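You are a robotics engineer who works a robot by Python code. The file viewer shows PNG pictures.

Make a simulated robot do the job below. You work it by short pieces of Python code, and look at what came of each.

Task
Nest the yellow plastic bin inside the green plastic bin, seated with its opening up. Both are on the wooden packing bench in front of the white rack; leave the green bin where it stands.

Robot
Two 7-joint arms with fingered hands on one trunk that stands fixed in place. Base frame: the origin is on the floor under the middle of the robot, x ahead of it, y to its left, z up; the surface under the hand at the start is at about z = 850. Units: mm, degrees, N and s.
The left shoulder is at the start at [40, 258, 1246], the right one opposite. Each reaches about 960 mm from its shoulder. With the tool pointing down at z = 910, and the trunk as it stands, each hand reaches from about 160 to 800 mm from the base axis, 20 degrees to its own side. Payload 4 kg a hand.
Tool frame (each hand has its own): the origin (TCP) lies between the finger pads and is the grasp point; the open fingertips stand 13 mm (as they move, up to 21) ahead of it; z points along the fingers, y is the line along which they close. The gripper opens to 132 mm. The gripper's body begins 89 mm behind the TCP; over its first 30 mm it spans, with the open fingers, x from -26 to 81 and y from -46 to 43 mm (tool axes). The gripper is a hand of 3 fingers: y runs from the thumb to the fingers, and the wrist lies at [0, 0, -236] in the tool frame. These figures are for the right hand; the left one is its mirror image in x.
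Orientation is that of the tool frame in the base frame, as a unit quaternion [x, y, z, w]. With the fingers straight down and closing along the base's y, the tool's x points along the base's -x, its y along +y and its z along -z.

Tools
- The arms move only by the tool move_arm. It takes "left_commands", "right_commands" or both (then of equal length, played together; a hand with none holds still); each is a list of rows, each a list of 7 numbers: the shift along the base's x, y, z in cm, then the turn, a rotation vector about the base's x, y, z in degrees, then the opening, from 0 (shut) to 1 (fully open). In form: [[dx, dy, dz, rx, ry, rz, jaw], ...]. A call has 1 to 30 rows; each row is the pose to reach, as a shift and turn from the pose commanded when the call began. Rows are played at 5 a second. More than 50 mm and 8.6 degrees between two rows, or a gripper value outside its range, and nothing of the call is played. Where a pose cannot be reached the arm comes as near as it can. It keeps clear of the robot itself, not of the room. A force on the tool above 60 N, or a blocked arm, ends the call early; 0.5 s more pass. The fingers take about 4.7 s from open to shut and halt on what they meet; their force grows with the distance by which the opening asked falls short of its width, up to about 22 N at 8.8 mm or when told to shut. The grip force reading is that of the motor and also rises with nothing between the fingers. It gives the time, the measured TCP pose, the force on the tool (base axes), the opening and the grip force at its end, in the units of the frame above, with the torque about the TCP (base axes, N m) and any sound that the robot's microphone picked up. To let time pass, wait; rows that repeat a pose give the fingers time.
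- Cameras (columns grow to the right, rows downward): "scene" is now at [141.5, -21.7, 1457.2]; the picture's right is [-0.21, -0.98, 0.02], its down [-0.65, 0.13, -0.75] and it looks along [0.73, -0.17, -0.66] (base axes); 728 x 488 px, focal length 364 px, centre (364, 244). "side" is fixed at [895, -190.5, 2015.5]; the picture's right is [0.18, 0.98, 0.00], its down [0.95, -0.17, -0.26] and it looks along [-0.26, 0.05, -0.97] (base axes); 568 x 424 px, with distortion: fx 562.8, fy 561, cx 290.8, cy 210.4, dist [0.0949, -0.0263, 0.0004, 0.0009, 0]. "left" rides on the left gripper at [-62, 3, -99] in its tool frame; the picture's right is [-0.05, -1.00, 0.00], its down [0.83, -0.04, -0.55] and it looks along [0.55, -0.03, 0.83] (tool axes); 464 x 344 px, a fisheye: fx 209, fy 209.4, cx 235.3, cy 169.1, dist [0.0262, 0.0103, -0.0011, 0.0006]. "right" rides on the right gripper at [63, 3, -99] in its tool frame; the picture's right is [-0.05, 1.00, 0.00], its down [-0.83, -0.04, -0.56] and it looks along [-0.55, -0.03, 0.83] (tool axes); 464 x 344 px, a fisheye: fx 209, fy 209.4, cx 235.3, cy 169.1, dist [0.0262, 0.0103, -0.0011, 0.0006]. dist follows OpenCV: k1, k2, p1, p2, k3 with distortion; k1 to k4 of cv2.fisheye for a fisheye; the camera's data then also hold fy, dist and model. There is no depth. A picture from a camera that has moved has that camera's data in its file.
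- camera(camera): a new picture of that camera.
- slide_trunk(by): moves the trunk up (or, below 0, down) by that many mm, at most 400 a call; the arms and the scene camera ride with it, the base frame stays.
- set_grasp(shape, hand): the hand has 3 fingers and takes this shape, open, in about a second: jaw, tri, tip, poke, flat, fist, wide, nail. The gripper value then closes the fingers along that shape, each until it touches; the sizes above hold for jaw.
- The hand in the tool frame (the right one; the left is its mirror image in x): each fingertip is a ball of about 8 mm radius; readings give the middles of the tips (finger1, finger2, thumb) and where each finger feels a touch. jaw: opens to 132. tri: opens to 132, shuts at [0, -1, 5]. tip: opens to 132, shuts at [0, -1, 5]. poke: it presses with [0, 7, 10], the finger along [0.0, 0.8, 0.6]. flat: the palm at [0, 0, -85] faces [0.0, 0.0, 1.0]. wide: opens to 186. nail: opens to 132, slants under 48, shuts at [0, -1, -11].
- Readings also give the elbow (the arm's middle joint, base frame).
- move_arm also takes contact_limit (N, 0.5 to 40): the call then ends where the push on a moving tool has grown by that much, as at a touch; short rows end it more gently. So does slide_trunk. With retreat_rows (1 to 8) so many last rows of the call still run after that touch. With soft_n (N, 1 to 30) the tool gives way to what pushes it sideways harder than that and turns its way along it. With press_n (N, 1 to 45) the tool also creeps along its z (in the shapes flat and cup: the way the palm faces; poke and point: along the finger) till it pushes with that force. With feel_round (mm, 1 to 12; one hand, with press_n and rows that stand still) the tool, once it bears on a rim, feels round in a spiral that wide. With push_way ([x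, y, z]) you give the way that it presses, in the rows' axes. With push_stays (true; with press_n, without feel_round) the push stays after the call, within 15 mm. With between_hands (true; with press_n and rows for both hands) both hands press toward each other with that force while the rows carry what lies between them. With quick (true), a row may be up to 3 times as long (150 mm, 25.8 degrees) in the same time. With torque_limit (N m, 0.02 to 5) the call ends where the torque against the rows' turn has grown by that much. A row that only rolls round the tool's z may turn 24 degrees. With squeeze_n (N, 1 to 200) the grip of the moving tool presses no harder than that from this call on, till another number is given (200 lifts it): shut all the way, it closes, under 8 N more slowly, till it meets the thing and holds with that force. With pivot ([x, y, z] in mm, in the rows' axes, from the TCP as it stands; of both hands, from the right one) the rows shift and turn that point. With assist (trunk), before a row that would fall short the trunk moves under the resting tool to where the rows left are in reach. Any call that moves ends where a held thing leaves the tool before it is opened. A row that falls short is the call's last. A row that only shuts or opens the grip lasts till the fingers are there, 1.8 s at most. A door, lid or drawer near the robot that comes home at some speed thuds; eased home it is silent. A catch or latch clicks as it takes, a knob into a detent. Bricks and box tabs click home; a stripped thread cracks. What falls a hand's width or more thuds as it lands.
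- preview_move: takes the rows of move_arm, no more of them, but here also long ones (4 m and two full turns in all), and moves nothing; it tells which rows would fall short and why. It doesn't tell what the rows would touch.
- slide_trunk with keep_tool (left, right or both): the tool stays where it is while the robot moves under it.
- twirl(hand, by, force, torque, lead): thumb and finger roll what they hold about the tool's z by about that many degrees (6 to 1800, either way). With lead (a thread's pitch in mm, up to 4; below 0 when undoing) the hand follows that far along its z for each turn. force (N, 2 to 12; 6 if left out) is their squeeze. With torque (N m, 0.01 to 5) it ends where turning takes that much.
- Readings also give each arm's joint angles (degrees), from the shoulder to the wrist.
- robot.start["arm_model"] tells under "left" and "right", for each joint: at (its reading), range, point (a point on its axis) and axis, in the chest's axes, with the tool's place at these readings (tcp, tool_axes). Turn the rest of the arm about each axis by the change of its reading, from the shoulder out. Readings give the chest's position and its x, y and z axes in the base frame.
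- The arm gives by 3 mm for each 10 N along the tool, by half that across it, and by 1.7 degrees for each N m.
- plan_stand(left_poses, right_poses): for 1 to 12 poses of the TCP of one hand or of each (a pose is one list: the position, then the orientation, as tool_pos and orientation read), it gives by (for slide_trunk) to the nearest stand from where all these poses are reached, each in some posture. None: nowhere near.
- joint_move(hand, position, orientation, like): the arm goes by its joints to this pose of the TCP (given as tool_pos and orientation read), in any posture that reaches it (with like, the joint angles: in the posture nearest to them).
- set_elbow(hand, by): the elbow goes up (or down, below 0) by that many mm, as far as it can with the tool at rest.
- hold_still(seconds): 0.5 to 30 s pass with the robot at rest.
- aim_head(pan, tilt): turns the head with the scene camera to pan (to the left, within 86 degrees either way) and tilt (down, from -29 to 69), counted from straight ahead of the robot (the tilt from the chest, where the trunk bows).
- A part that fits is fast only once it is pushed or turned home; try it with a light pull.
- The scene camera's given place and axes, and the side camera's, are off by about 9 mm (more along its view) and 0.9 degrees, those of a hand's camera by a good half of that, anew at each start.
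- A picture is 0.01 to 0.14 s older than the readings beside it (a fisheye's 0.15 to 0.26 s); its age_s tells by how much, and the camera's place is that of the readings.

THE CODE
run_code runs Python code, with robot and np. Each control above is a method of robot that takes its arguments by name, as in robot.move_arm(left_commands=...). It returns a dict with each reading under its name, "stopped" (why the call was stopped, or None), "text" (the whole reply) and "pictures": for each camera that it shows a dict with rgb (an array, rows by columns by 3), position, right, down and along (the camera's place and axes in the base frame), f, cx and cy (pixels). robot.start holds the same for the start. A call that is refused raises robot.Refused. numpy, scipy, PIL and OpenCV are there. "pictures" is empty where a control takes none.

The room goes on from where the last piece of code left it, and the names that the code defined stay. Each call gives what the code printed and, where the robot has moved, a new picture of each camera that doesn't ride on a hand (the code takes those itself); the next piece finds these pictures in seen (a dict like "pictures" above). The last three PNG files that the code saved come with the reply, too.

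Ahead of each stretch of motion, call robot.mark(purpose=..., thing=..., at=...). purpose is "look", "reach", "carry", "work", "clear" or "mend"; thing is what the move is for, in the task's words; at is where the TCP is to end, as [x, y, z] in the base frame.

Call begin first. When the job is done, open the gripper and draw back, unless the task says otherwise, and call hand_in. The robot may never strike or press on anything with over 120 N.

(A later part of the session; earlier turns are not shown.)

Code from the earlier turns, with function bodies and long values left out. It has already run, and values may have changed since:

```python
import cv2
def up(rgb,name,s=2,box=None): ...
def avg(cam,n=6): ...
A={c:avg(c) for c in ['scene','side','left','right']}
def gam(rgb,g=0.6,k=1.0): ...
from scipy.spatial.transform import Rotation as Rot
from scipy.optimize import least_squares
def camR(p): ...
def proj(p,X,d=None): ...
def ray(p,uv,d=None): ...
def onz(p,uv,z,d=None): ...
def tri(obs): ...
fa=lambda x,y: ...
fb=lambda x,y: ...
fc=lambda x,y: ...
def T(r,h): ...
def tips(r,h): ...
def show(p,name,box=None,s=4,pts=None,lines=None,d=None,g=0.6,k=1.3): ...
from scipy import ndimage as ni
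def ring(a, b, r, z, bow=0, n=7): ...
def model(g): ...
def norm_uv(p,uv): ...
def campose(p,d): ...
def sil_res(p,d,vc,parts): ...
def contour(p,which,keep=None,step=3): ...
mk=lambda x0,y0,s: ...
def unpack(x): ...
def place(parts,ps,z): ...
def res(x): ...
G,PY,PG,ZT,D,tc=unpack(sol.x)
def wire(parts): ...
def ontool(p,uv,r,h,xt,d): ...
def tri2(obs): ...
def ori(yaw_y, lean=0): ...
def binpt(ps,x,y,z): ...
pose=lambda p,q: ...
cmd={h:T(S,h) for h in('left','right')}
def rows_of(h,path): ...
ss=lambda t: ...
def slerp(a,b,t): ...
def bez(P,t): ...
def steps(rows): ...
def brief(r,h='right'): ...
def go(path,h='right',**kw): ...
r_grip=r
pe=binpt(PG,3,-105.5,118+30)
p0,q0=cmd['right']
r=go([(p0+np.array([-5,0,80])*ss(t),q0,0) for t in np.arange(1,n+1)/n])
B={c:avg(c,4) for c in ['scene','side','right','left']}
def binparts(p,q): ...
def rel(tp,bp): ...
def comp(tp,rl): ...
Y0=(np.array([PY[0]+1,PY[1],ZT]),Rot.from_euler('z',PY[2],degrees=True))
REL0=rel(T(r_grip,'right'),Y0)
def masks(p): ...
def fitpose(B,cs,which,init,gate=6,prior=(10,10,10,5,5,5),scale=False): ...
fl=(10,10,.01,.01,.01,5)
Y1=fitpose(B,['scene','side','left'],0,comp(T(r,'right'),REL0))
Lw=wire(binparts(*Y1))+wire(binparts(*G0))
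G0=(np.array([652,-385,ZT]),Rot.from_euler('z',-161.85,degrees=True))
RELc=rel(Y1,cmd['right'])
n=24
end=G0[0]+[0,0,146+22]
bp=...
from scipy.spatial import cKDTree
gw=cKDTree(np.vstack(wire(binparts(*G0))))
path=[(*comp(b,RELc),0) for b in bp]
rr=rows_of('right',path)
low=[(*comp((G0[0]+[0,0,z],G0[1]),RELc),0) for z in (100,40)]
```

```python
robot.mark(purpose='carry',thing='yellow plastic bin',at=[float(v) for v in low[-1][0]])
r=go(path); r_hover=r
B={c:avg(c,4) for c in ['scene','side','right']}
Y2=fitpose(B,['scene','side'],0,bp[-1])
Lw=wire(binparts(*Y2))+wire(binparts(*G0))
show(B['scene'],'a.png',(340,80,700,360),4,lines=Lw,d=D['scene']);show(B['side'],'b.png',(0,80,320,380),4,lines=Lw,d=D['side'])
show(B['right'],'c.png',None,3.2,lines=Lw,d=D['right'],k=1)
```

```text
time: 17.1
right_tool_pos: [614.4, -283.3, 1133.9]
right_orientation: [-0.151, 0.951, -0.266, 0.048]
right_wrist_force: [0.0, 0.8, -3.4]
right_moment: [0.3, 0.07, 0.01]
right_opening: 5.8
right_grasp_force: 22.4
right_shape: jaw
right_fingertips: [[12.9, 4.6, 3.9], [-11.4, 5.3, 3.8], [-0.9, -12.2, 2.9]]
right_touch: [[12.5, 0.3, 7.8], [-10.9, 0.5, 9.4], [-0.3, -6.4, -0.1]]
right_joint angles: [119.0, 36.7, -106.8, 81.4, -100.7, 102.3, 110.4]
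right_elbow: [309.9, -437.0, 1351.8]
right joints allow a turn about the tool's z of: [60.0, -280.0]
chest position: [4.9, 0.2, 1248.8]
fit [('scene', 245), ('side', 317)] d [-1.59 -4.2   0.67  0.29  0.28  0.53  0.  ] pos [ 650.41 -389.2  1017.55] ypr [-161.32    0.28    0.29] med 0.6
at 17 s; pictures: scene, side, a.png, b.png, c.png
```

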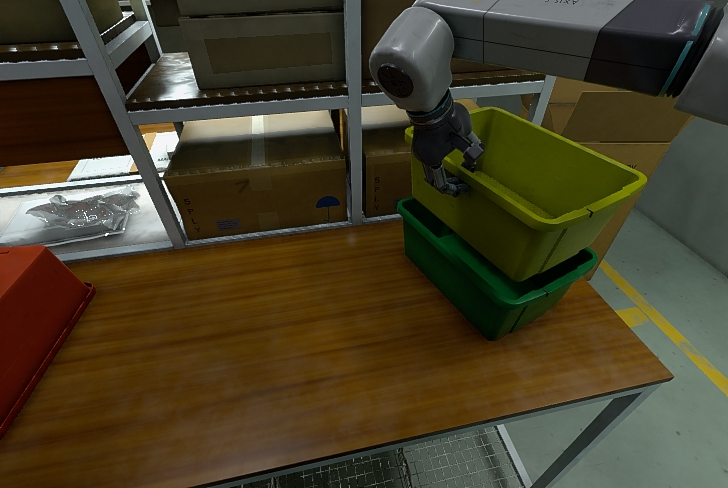

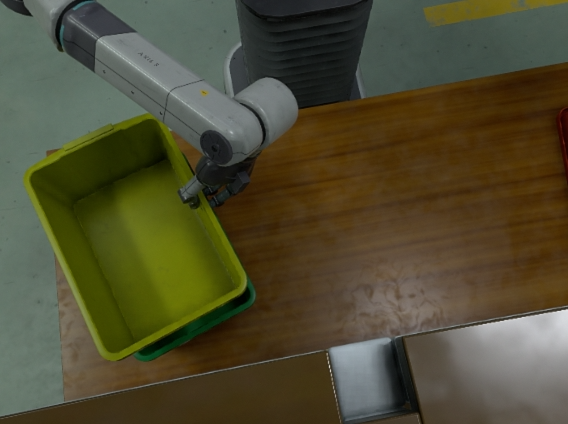

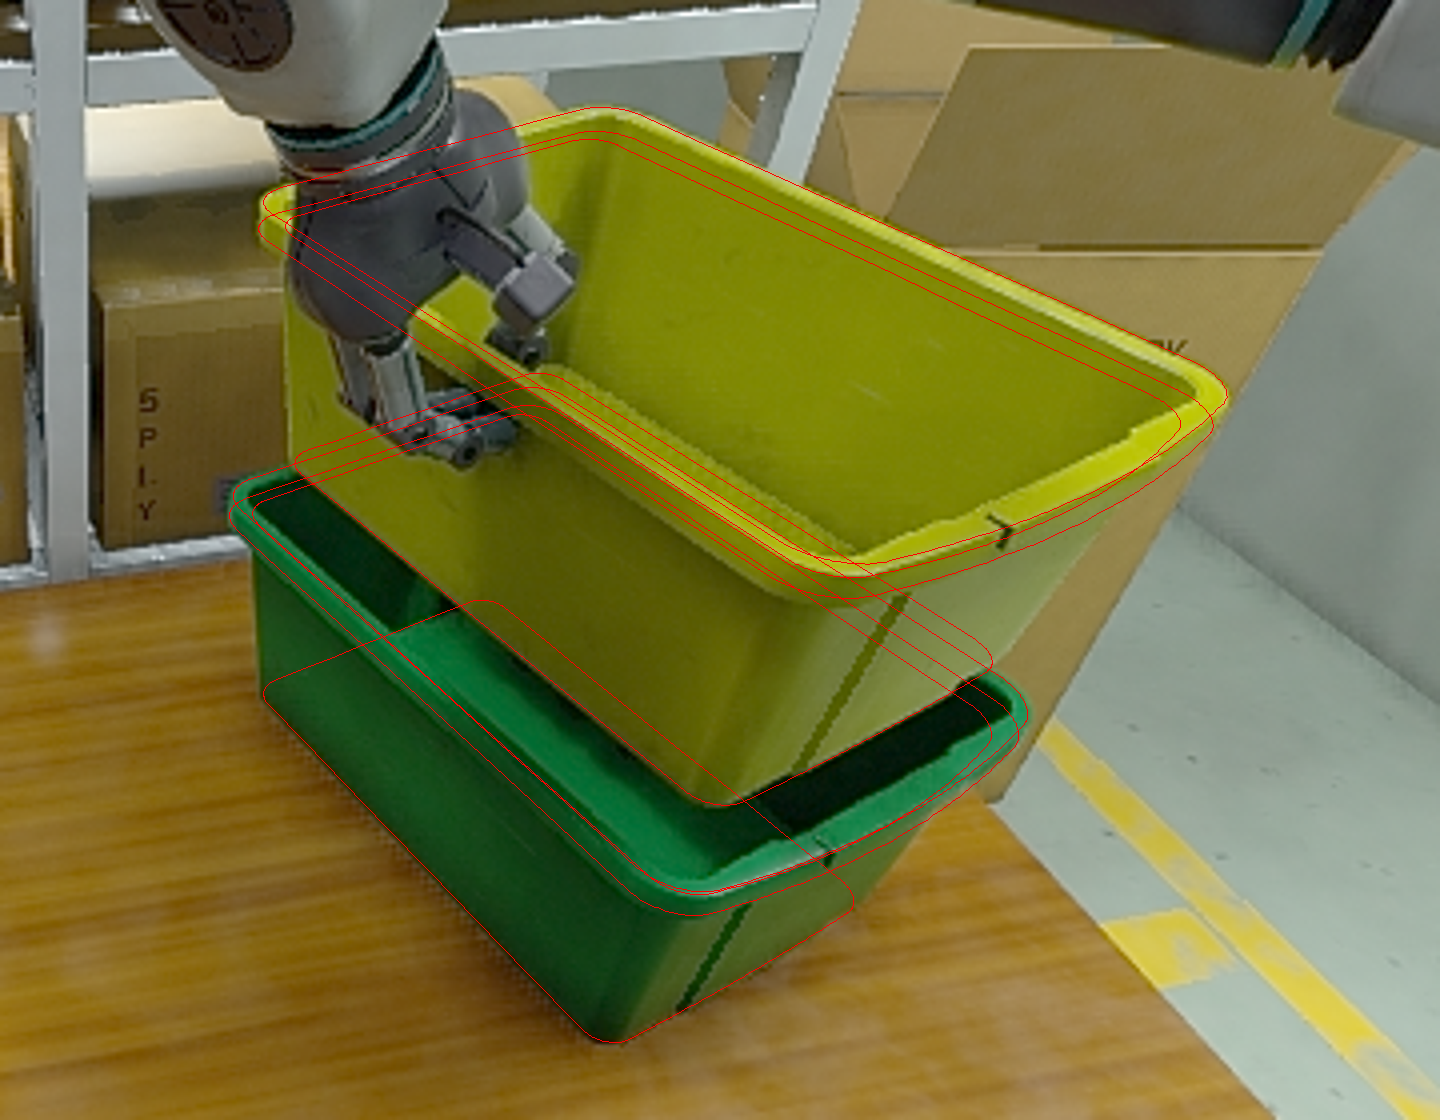

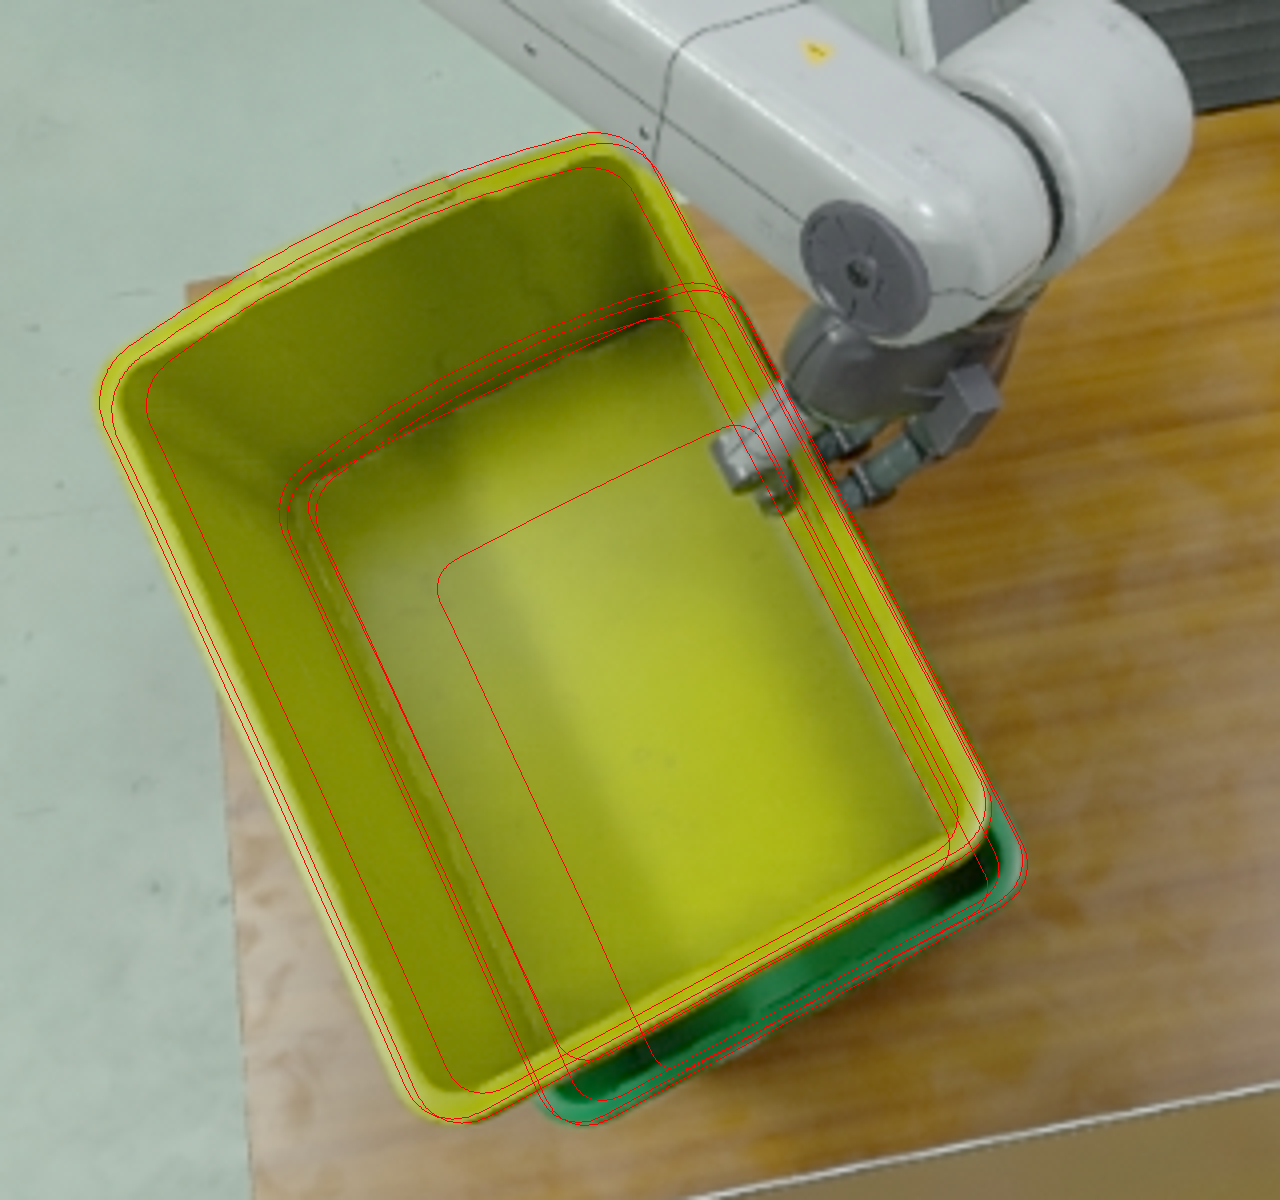

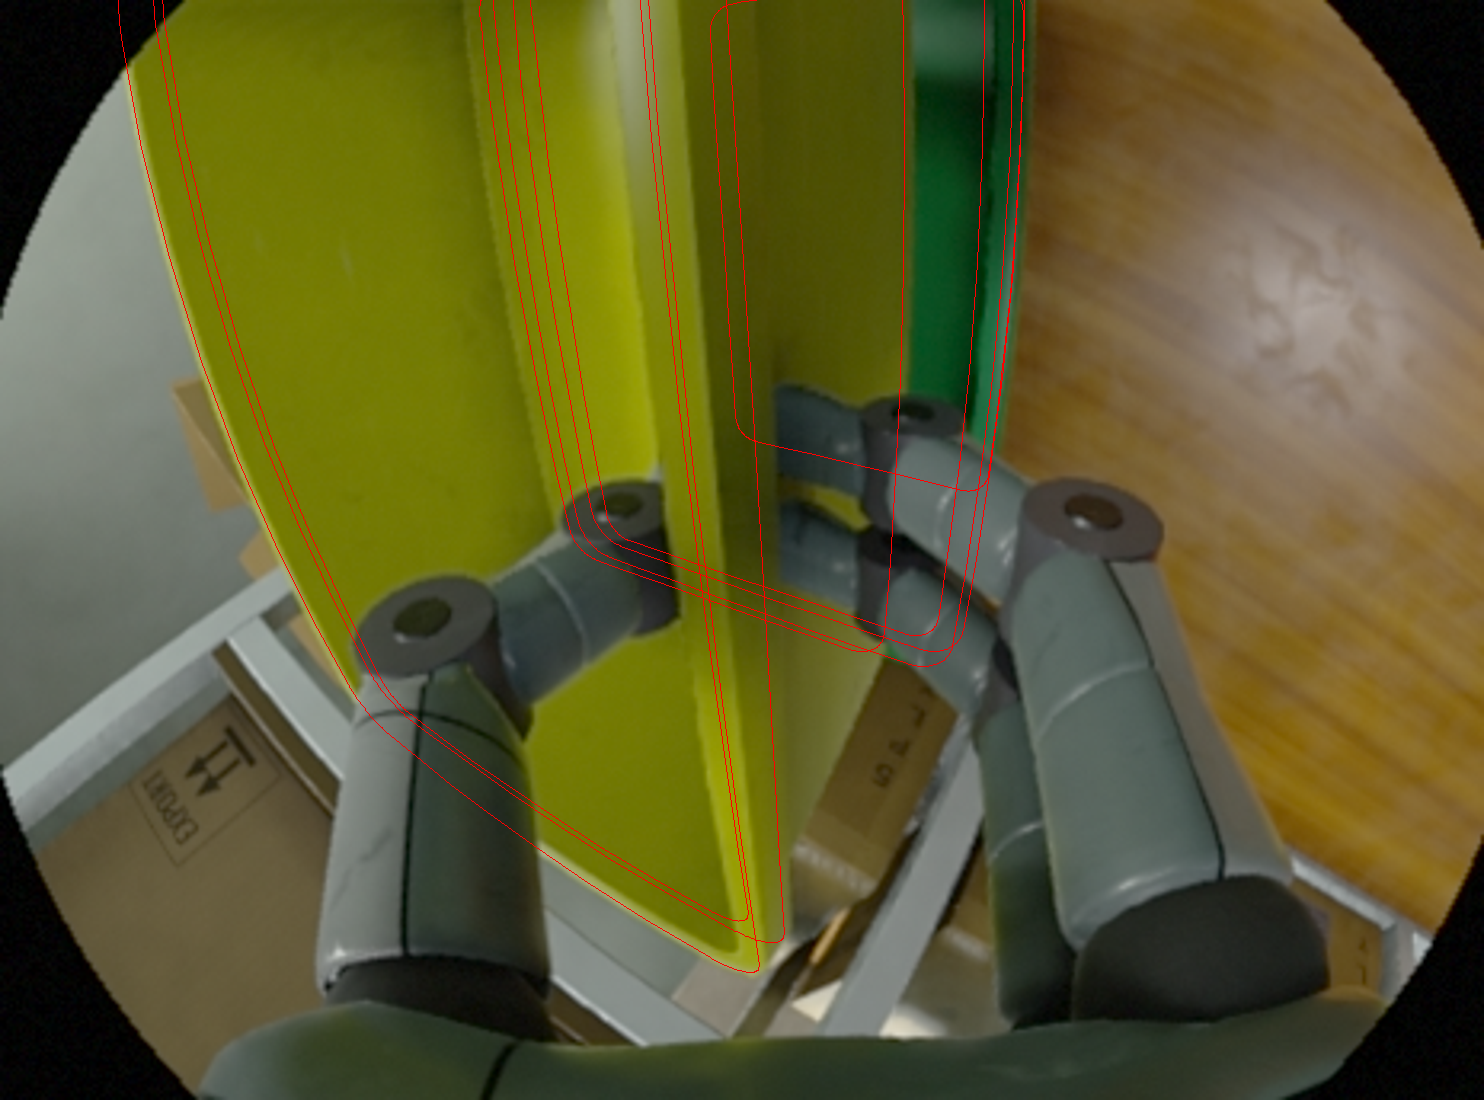

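```python
n=14; b0=bp[-1]; b1=(G0[0]+[1.0,2.5,47.5],Rot.from_euler('z',-0.3,degrees=True)*G0[1])
bp2=[(np.r_[b0[0][:2]+(b1[0]-b0[0])[:2]*ss(t/0.4),b0[0][2]+(b1[0]-b0[0])[2]*(1-(1-t)**1.3)],slerp(b0[1],b1[1],ss(t/0.4))) for t in np.arange(1,n+1)/n]
path=[(*comp(b,RELc),0) for b in bp2]
robot.mark(purpose='carry',thing='yellow plastic bin',at=[float(v) for v in path[-1][0]])
r=go(path,contact_limit=5); r_low=r; print(path[-1][0])
B={c:avg(c,4) for c in ['scene','side','right']}
Y3=fitpose(B,['scene','side'],0,comp(T(r,'right'),rel(T(r_hover,'right'),Y2)))
Lw=wire(binparts(*Y3))[:1]+wire(binparts(*G0))[0:3:2]
show(B['scene'],'a.png',(370,120,650,360),5,lines=Lw,d=D['scene']);show(B['side'],'b.png',(20,110,300,380),4,lines=Lw,d=D['side'])
show(B['right'],'c.png',None,3.2,d=D['right'],k=1)
```

```text
time: 22.5
right_tool_pos: [617.3, -279.7, 1015.2]
right_orientation: [-0.149, 0.951, -0.268, 0.045]
right_wrist_force: [-1.1, 0.8, -2.6]
right_moment: [0.29, 0.11, 0.0]
right_opening: 4.9
right_grasp_force: 21.6
right_shape: jaw
right_fingertips: [[12.9, 4.6, 3.9], [-11.4, 5.3, 3.8], [-0.9, -12.2, 2.9]]
right_touch: [[12.0, 0.6, 7.5], [-10.8, 1.4, 7.3], [-0.3, -6.1, -0.7]]
right_joint angles: [109.9, 35.6, -111.1, 82.4, -105.0, 93.4, 117.4]
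right_elbow: [325.9, -432.7, 1310.7]
right joints allow a turn about the tool's z of: [50.0, -290.0]
chest position: [5.0, 0.3, 1248.4]
[ 617.24 -281.37 1012.21]
fit [('scene', 120), ('side', 274)] d [ 0.49 -0.93 -0.08 -0.93  0.36 -0.23  0.  ] pos [ 652.74 -387.25  899.1 ] ypr [-161.87    0.33   -0.46] med 0.46
at 22 s; pictures: scene, side, a.png, b.png, c.png
```

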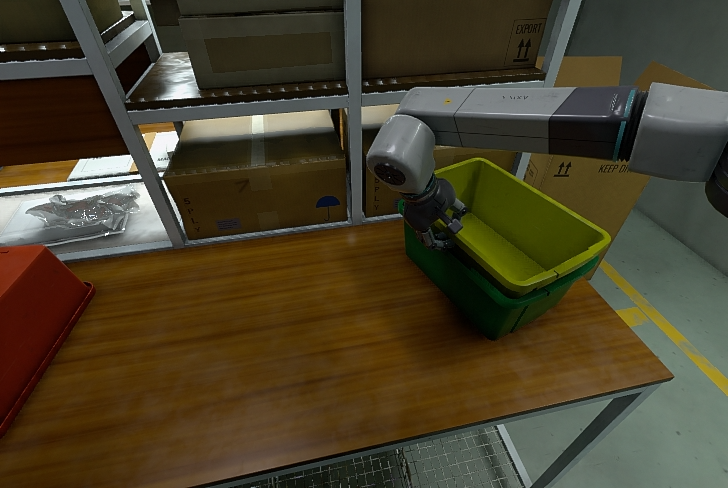

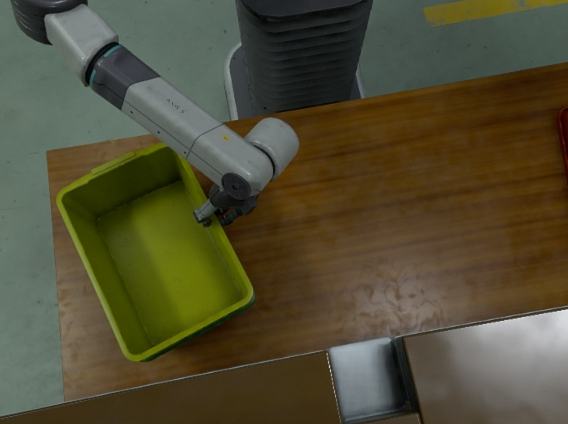

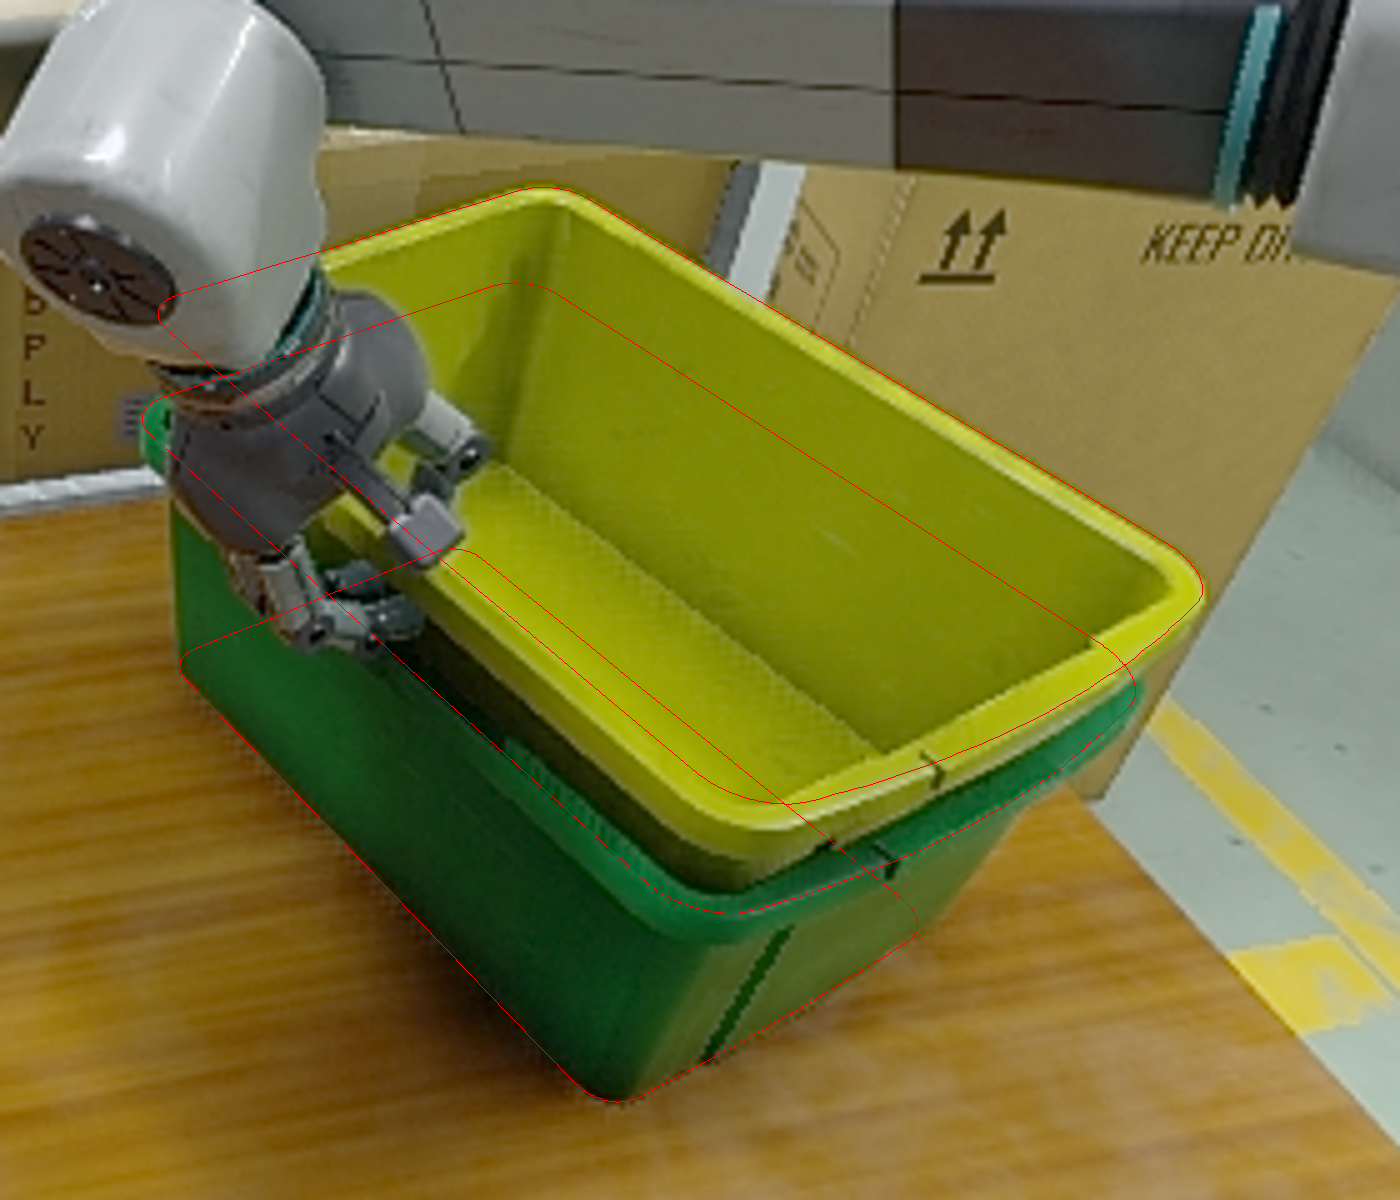

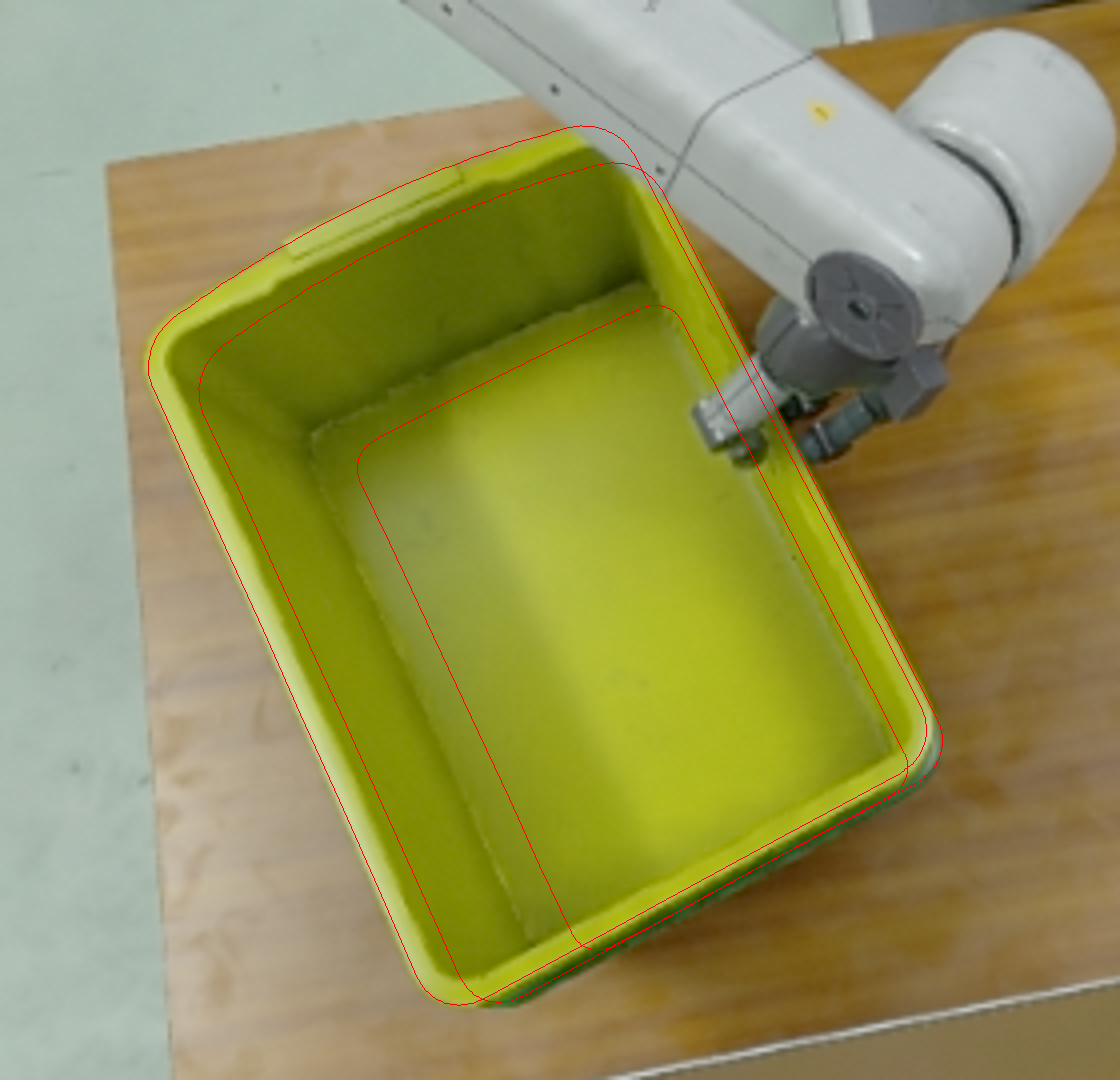

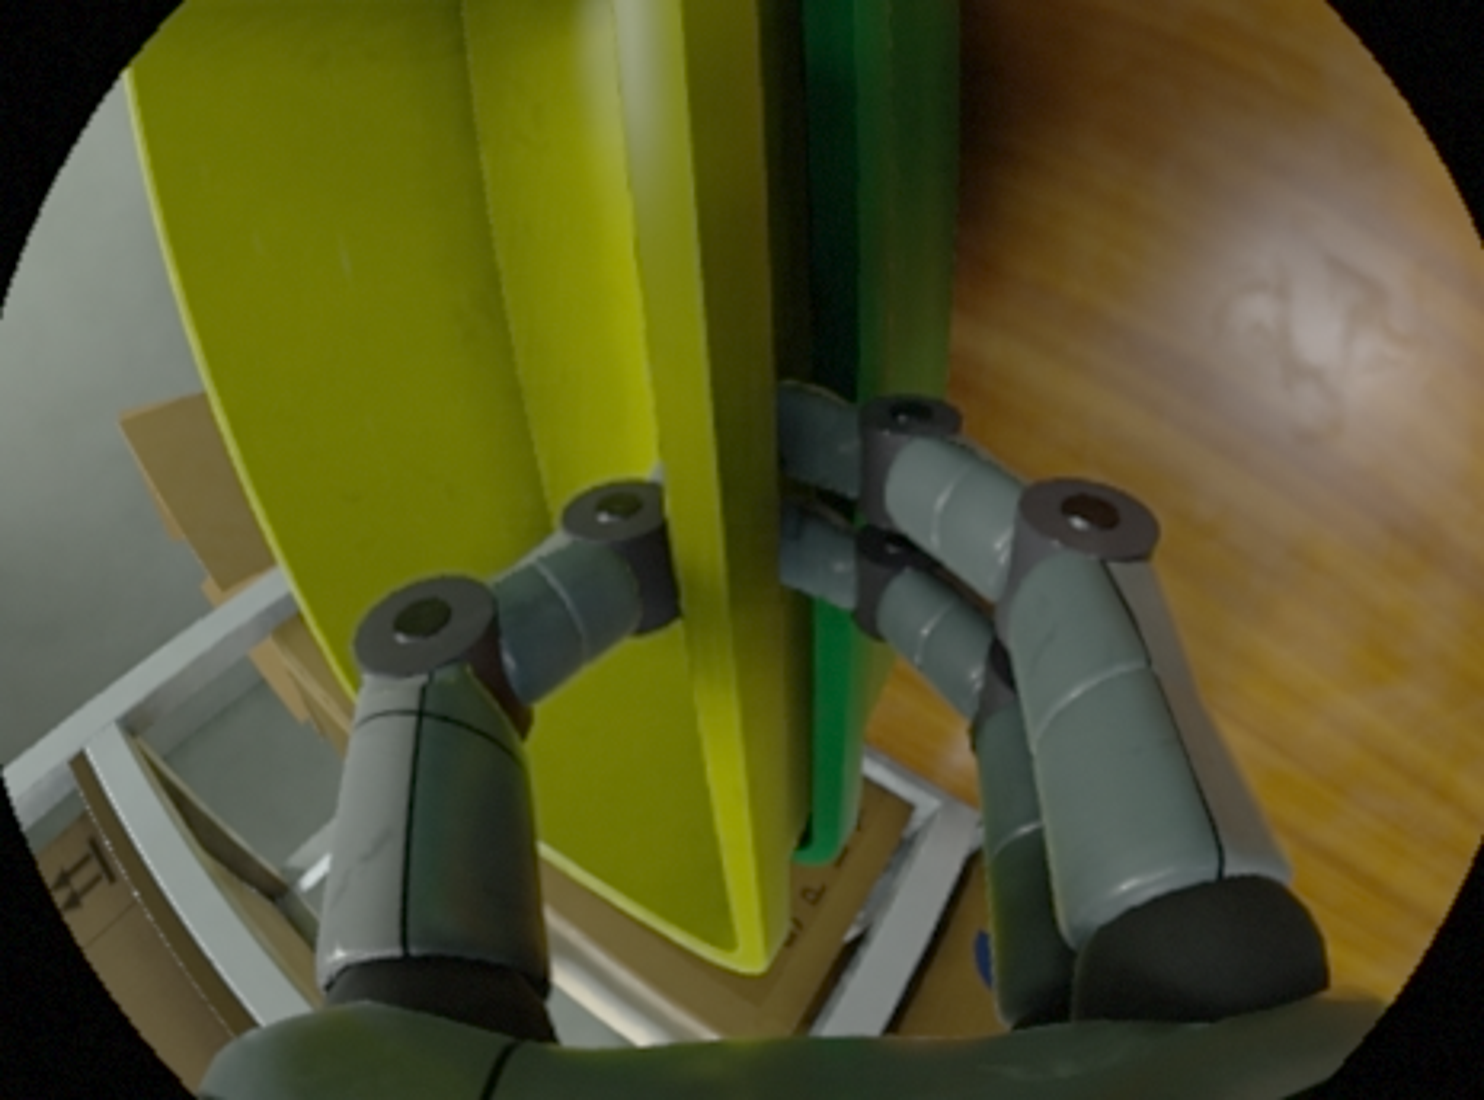

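```python
p0,q0=cmd['right']
path=[(p0+[0,0,dz],q0,j) for dz,j in [(0,.04),(0,.07),(1,.10),(2,.14),(3,.18),(4,.22),(5,.26),(6,.30),(8,.34)]]
robot.mark(purpose='clear',thing='yellow plastic bin',at=[float(v) for v in path[-1][0]])
r=go(path); r_rel=r
B={c:avg(c,4) for c in ['scene','side','right']}
show(B['scene'],'a.png',(370,120,650,360),5,lines=wire(binparts(*G0))[0:3:2],d=D['scene']);show(B['side'],'b.png',(20,110,300,380),4,d=D['side'])
show(B['right'],'c.png',None,3.2,d=D['right'],k=1)
```

```text
time: 25.5
right_tool_pos: [616.4, -279.6, 1021.4]
right_orientation: [-0.148, 0.95, -0.269, 0.045]
right_wrist_force: [-0.1, 0.2, -0.9]
right_moment: [0.0, 0.01, -0.01]
right_opening: 42.8
right_grasp_force: 0.1
right_shape: jaw
right_fingertips: [[11.0, 29.9, 5.1], [-12.9, 29.9, 5.9], [-0.9, -31.0, 4.2]]
right_joint angles: [110.4, 35.6, -110.7, 82.3, -104.7, 94.1, 116.9]
right_elbow: [325.7, -430.5, 1312.7]
right joints allow a turn about the tool's z of: [50.0, -290.0]
chest position: [4.7, 0.5, 1248.4]
at 26 s; pictures: scene, side, a.png, b.png, c.png
```

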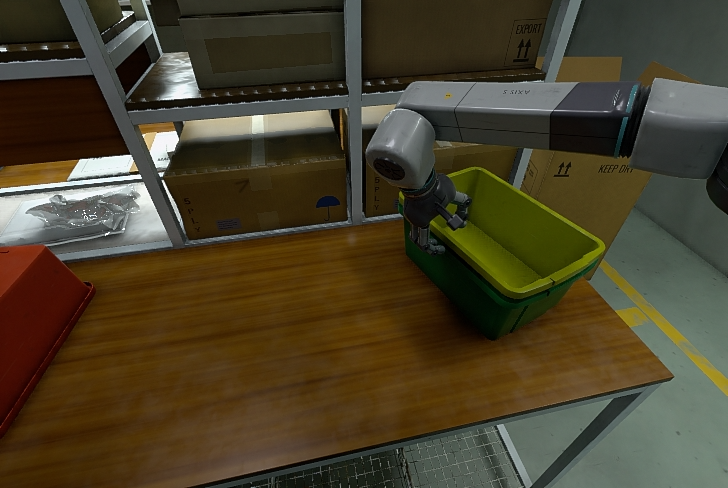

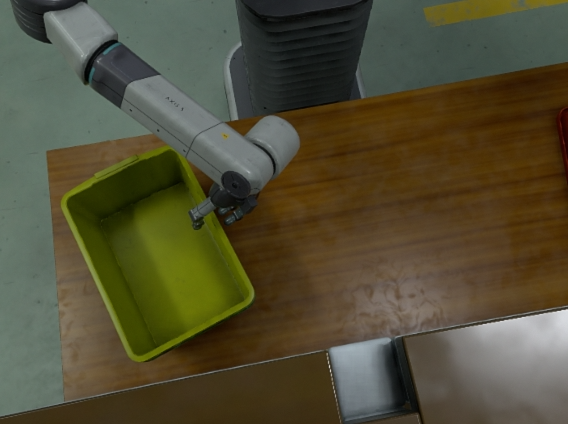

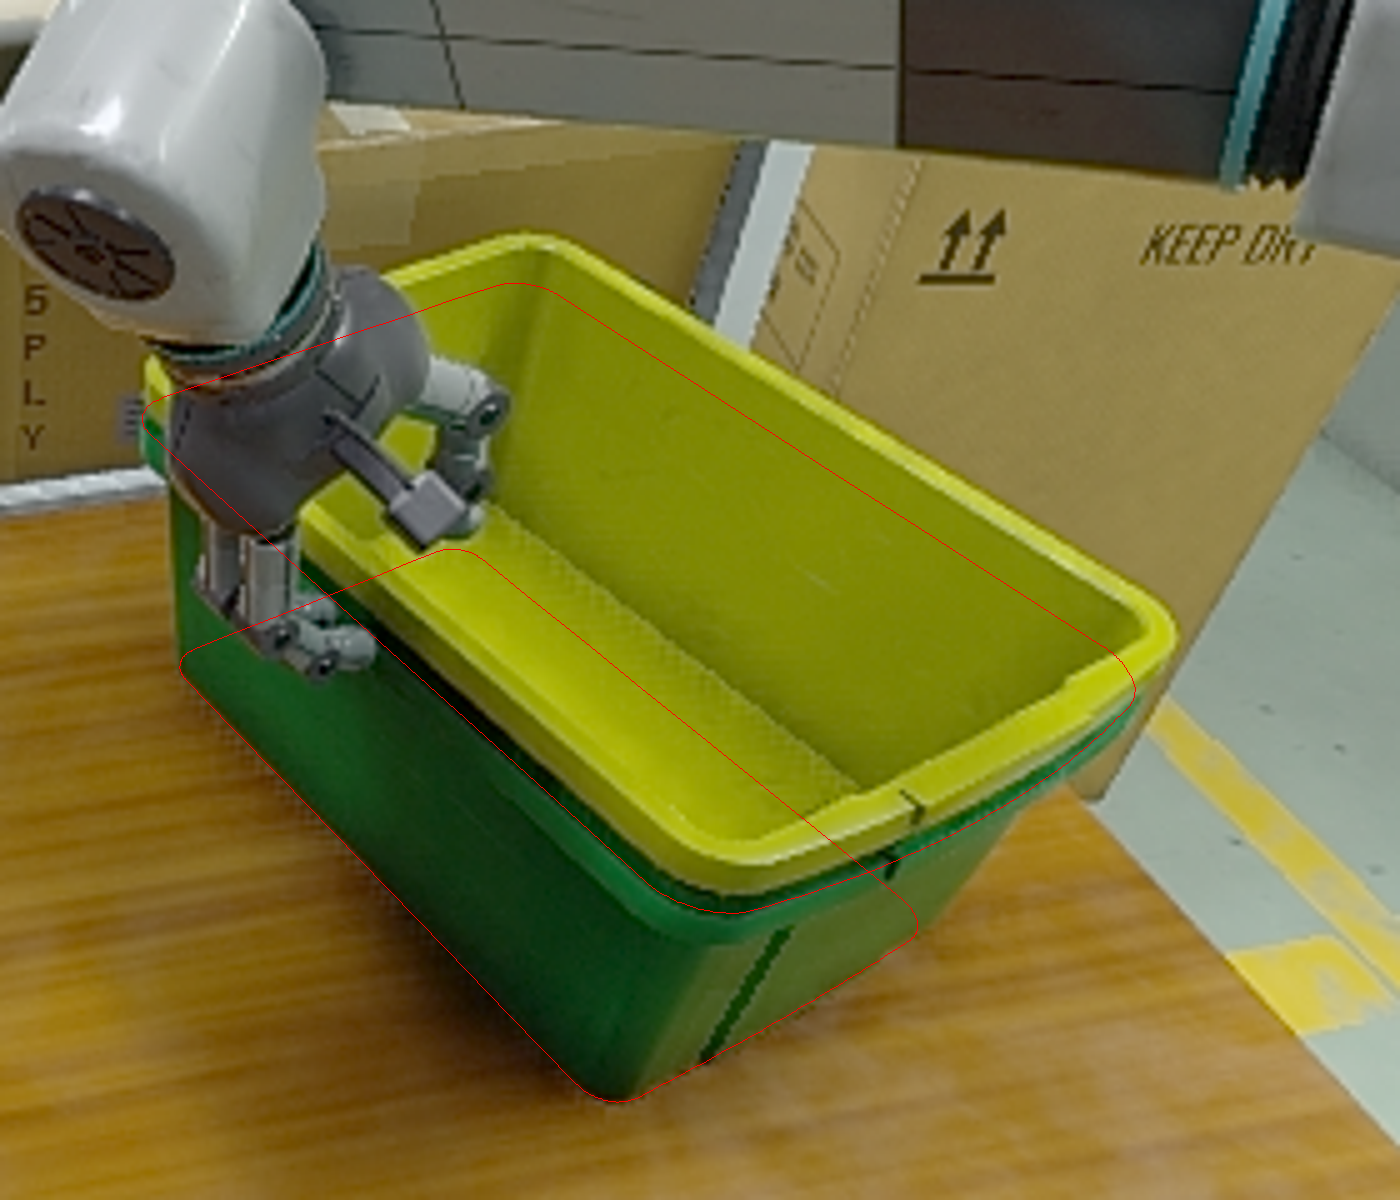

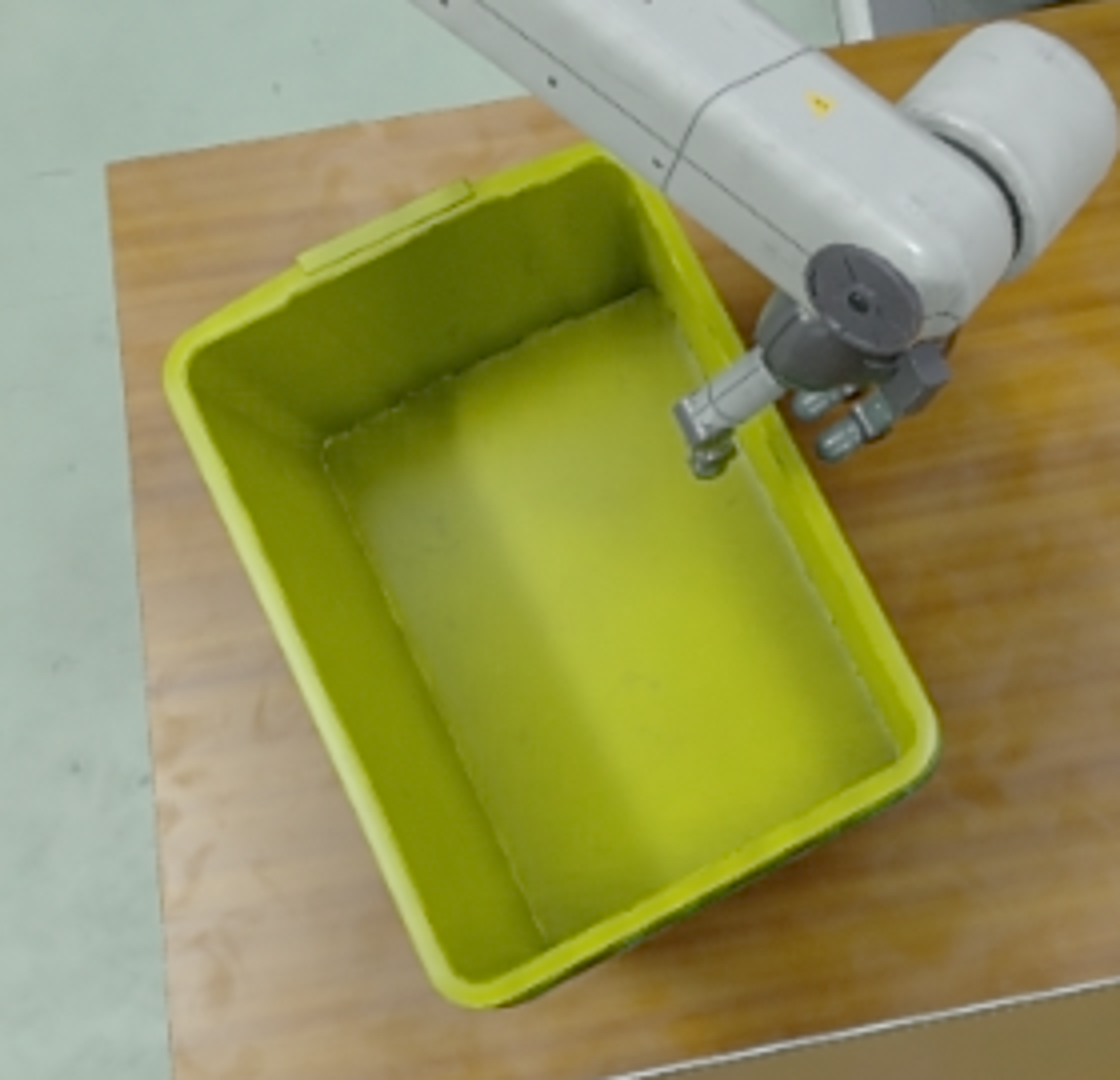

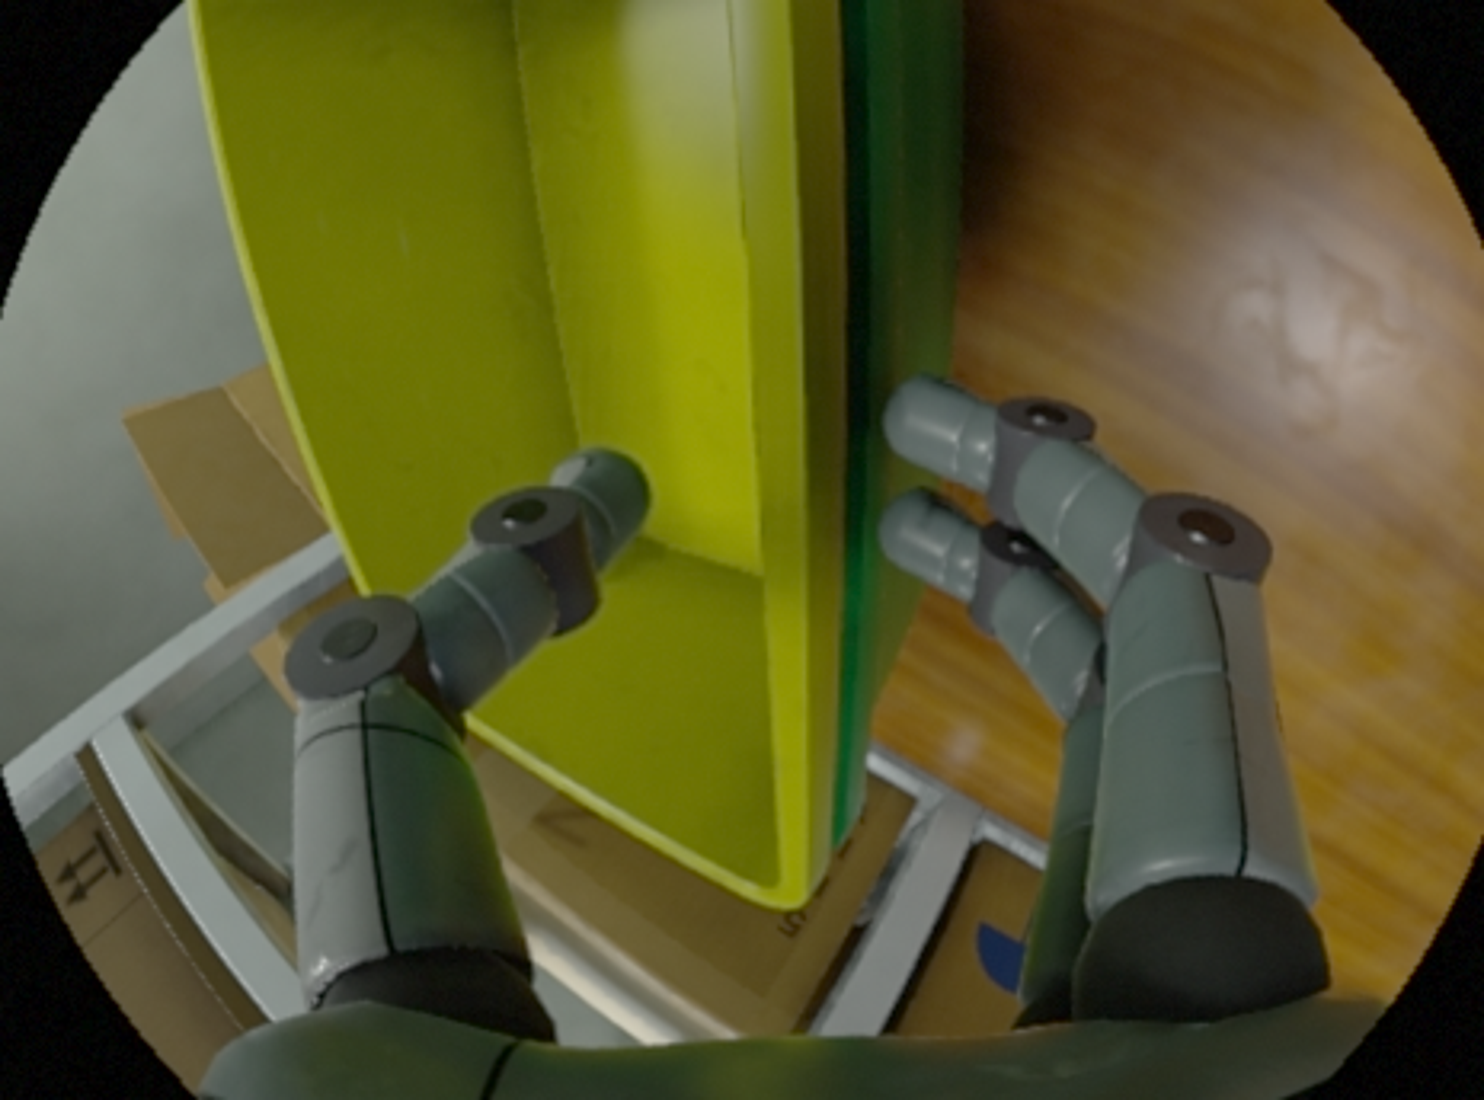

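```python
def fitrim(B,cs,init,gate=3):
    obs=[]
    for c in cs:
        vc=norm_uv(B[c],contour(B[c],0,step=2)); e=sil_res(B[c],D[c],vc,binparts(*init)[:1]); obs.append((c,vc[np.abs(e)<gate]))
    ps=lambda x:(init[0]+x[:3],init[1]*Rot.from_rotvec(x[3:6],degrees=True))
    s=least_squares(lambda x:np.concatenate([sil_res(B[c],D[c],vc,binparts(*ps(x))[:1]) for c,vc in obs]+[x/20]),np.zeros(6),loss='cauchy')
    p,q=ps(s.x); print([(c,len(v)) for c,v in obs],'rim centre rel. green',G0[1].inv().apply(p+q.apply([0,0,146])-G0[0])-[0,0,146],'ypr rel',(G0[1].inv()*q).as_euler('ZYX',degrees=True),np.median(np.abs(s.fun)).round(2)); return p,q
Y4=fitrim(B,['scene','side'],(G0[0]+[0,0,27],G0[1]),4)
Y4=fitrim(B,['scene','side'],Y4,2)
```

```text
[('scene', 178), ('side', 270)] rim centre rel. green [-0.02  1.62 25.35] ypr rel [-0.05 -0.51  1.72] 0.54
[('scene', 176), ('side', 268)] rim centre rel. green [-0.02  1.57 25.39] ypr rel [-0.04 -0.51  1.72] 0.53
at 26 s; pictures: none, as the robot has not moved
```

```python
Y4=fitrim(B,['scene','side','right'],Y4,3)
def fitrimG(cs):
    obs=[]
    for c in cs:
        vc=norm_uv(A[c],contour(A[c],1,step=2)); e=sil_res(A[c],D[c],vc,binparts(*G0)[:1]); obs.append((c,vc[np.abs(e)<2]))
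    ps=lambda x:(G0[0]+x[:3],G0[1]*Rot.from_rotvec(x[3:6],degrees=True))
    s=least_squares(lambda x:np.concatenate([sil_res(A[c],D[c],vc,binparts(*ps(x))[:1]) for c,vc in obs]+[x/20]),np.zeros(6),loss='cauchy'); print('green alone',s.x)
fitrimG(['scene','side'])
Yl=(G0[0]+[0,0,26],G0[1])
show(B['right'],'c.png',None,3.2,lines=wire(binparts(*Yl))[:2]+wire(binparts(*G0))[:1],d=D['right'],k=1)
show(B['scene'],'a.png',(370,120,650,360),5,lines=wire(binparts(*Yl))[:1]+wire(binparts(*G0))[:1],d=D['scene'])
```

```text
[('scene', 177), ('side', 271), ('right', 235)] rim centre rel. green [-0.22  0.99 25.62] ypr rel [0.3  0.12 1.3 ] 0.37
green alone [-0.84 -0.02  1.01 -0.47 -0.38 -0.06]
at 26 s; pictures: c.png, a.png
```

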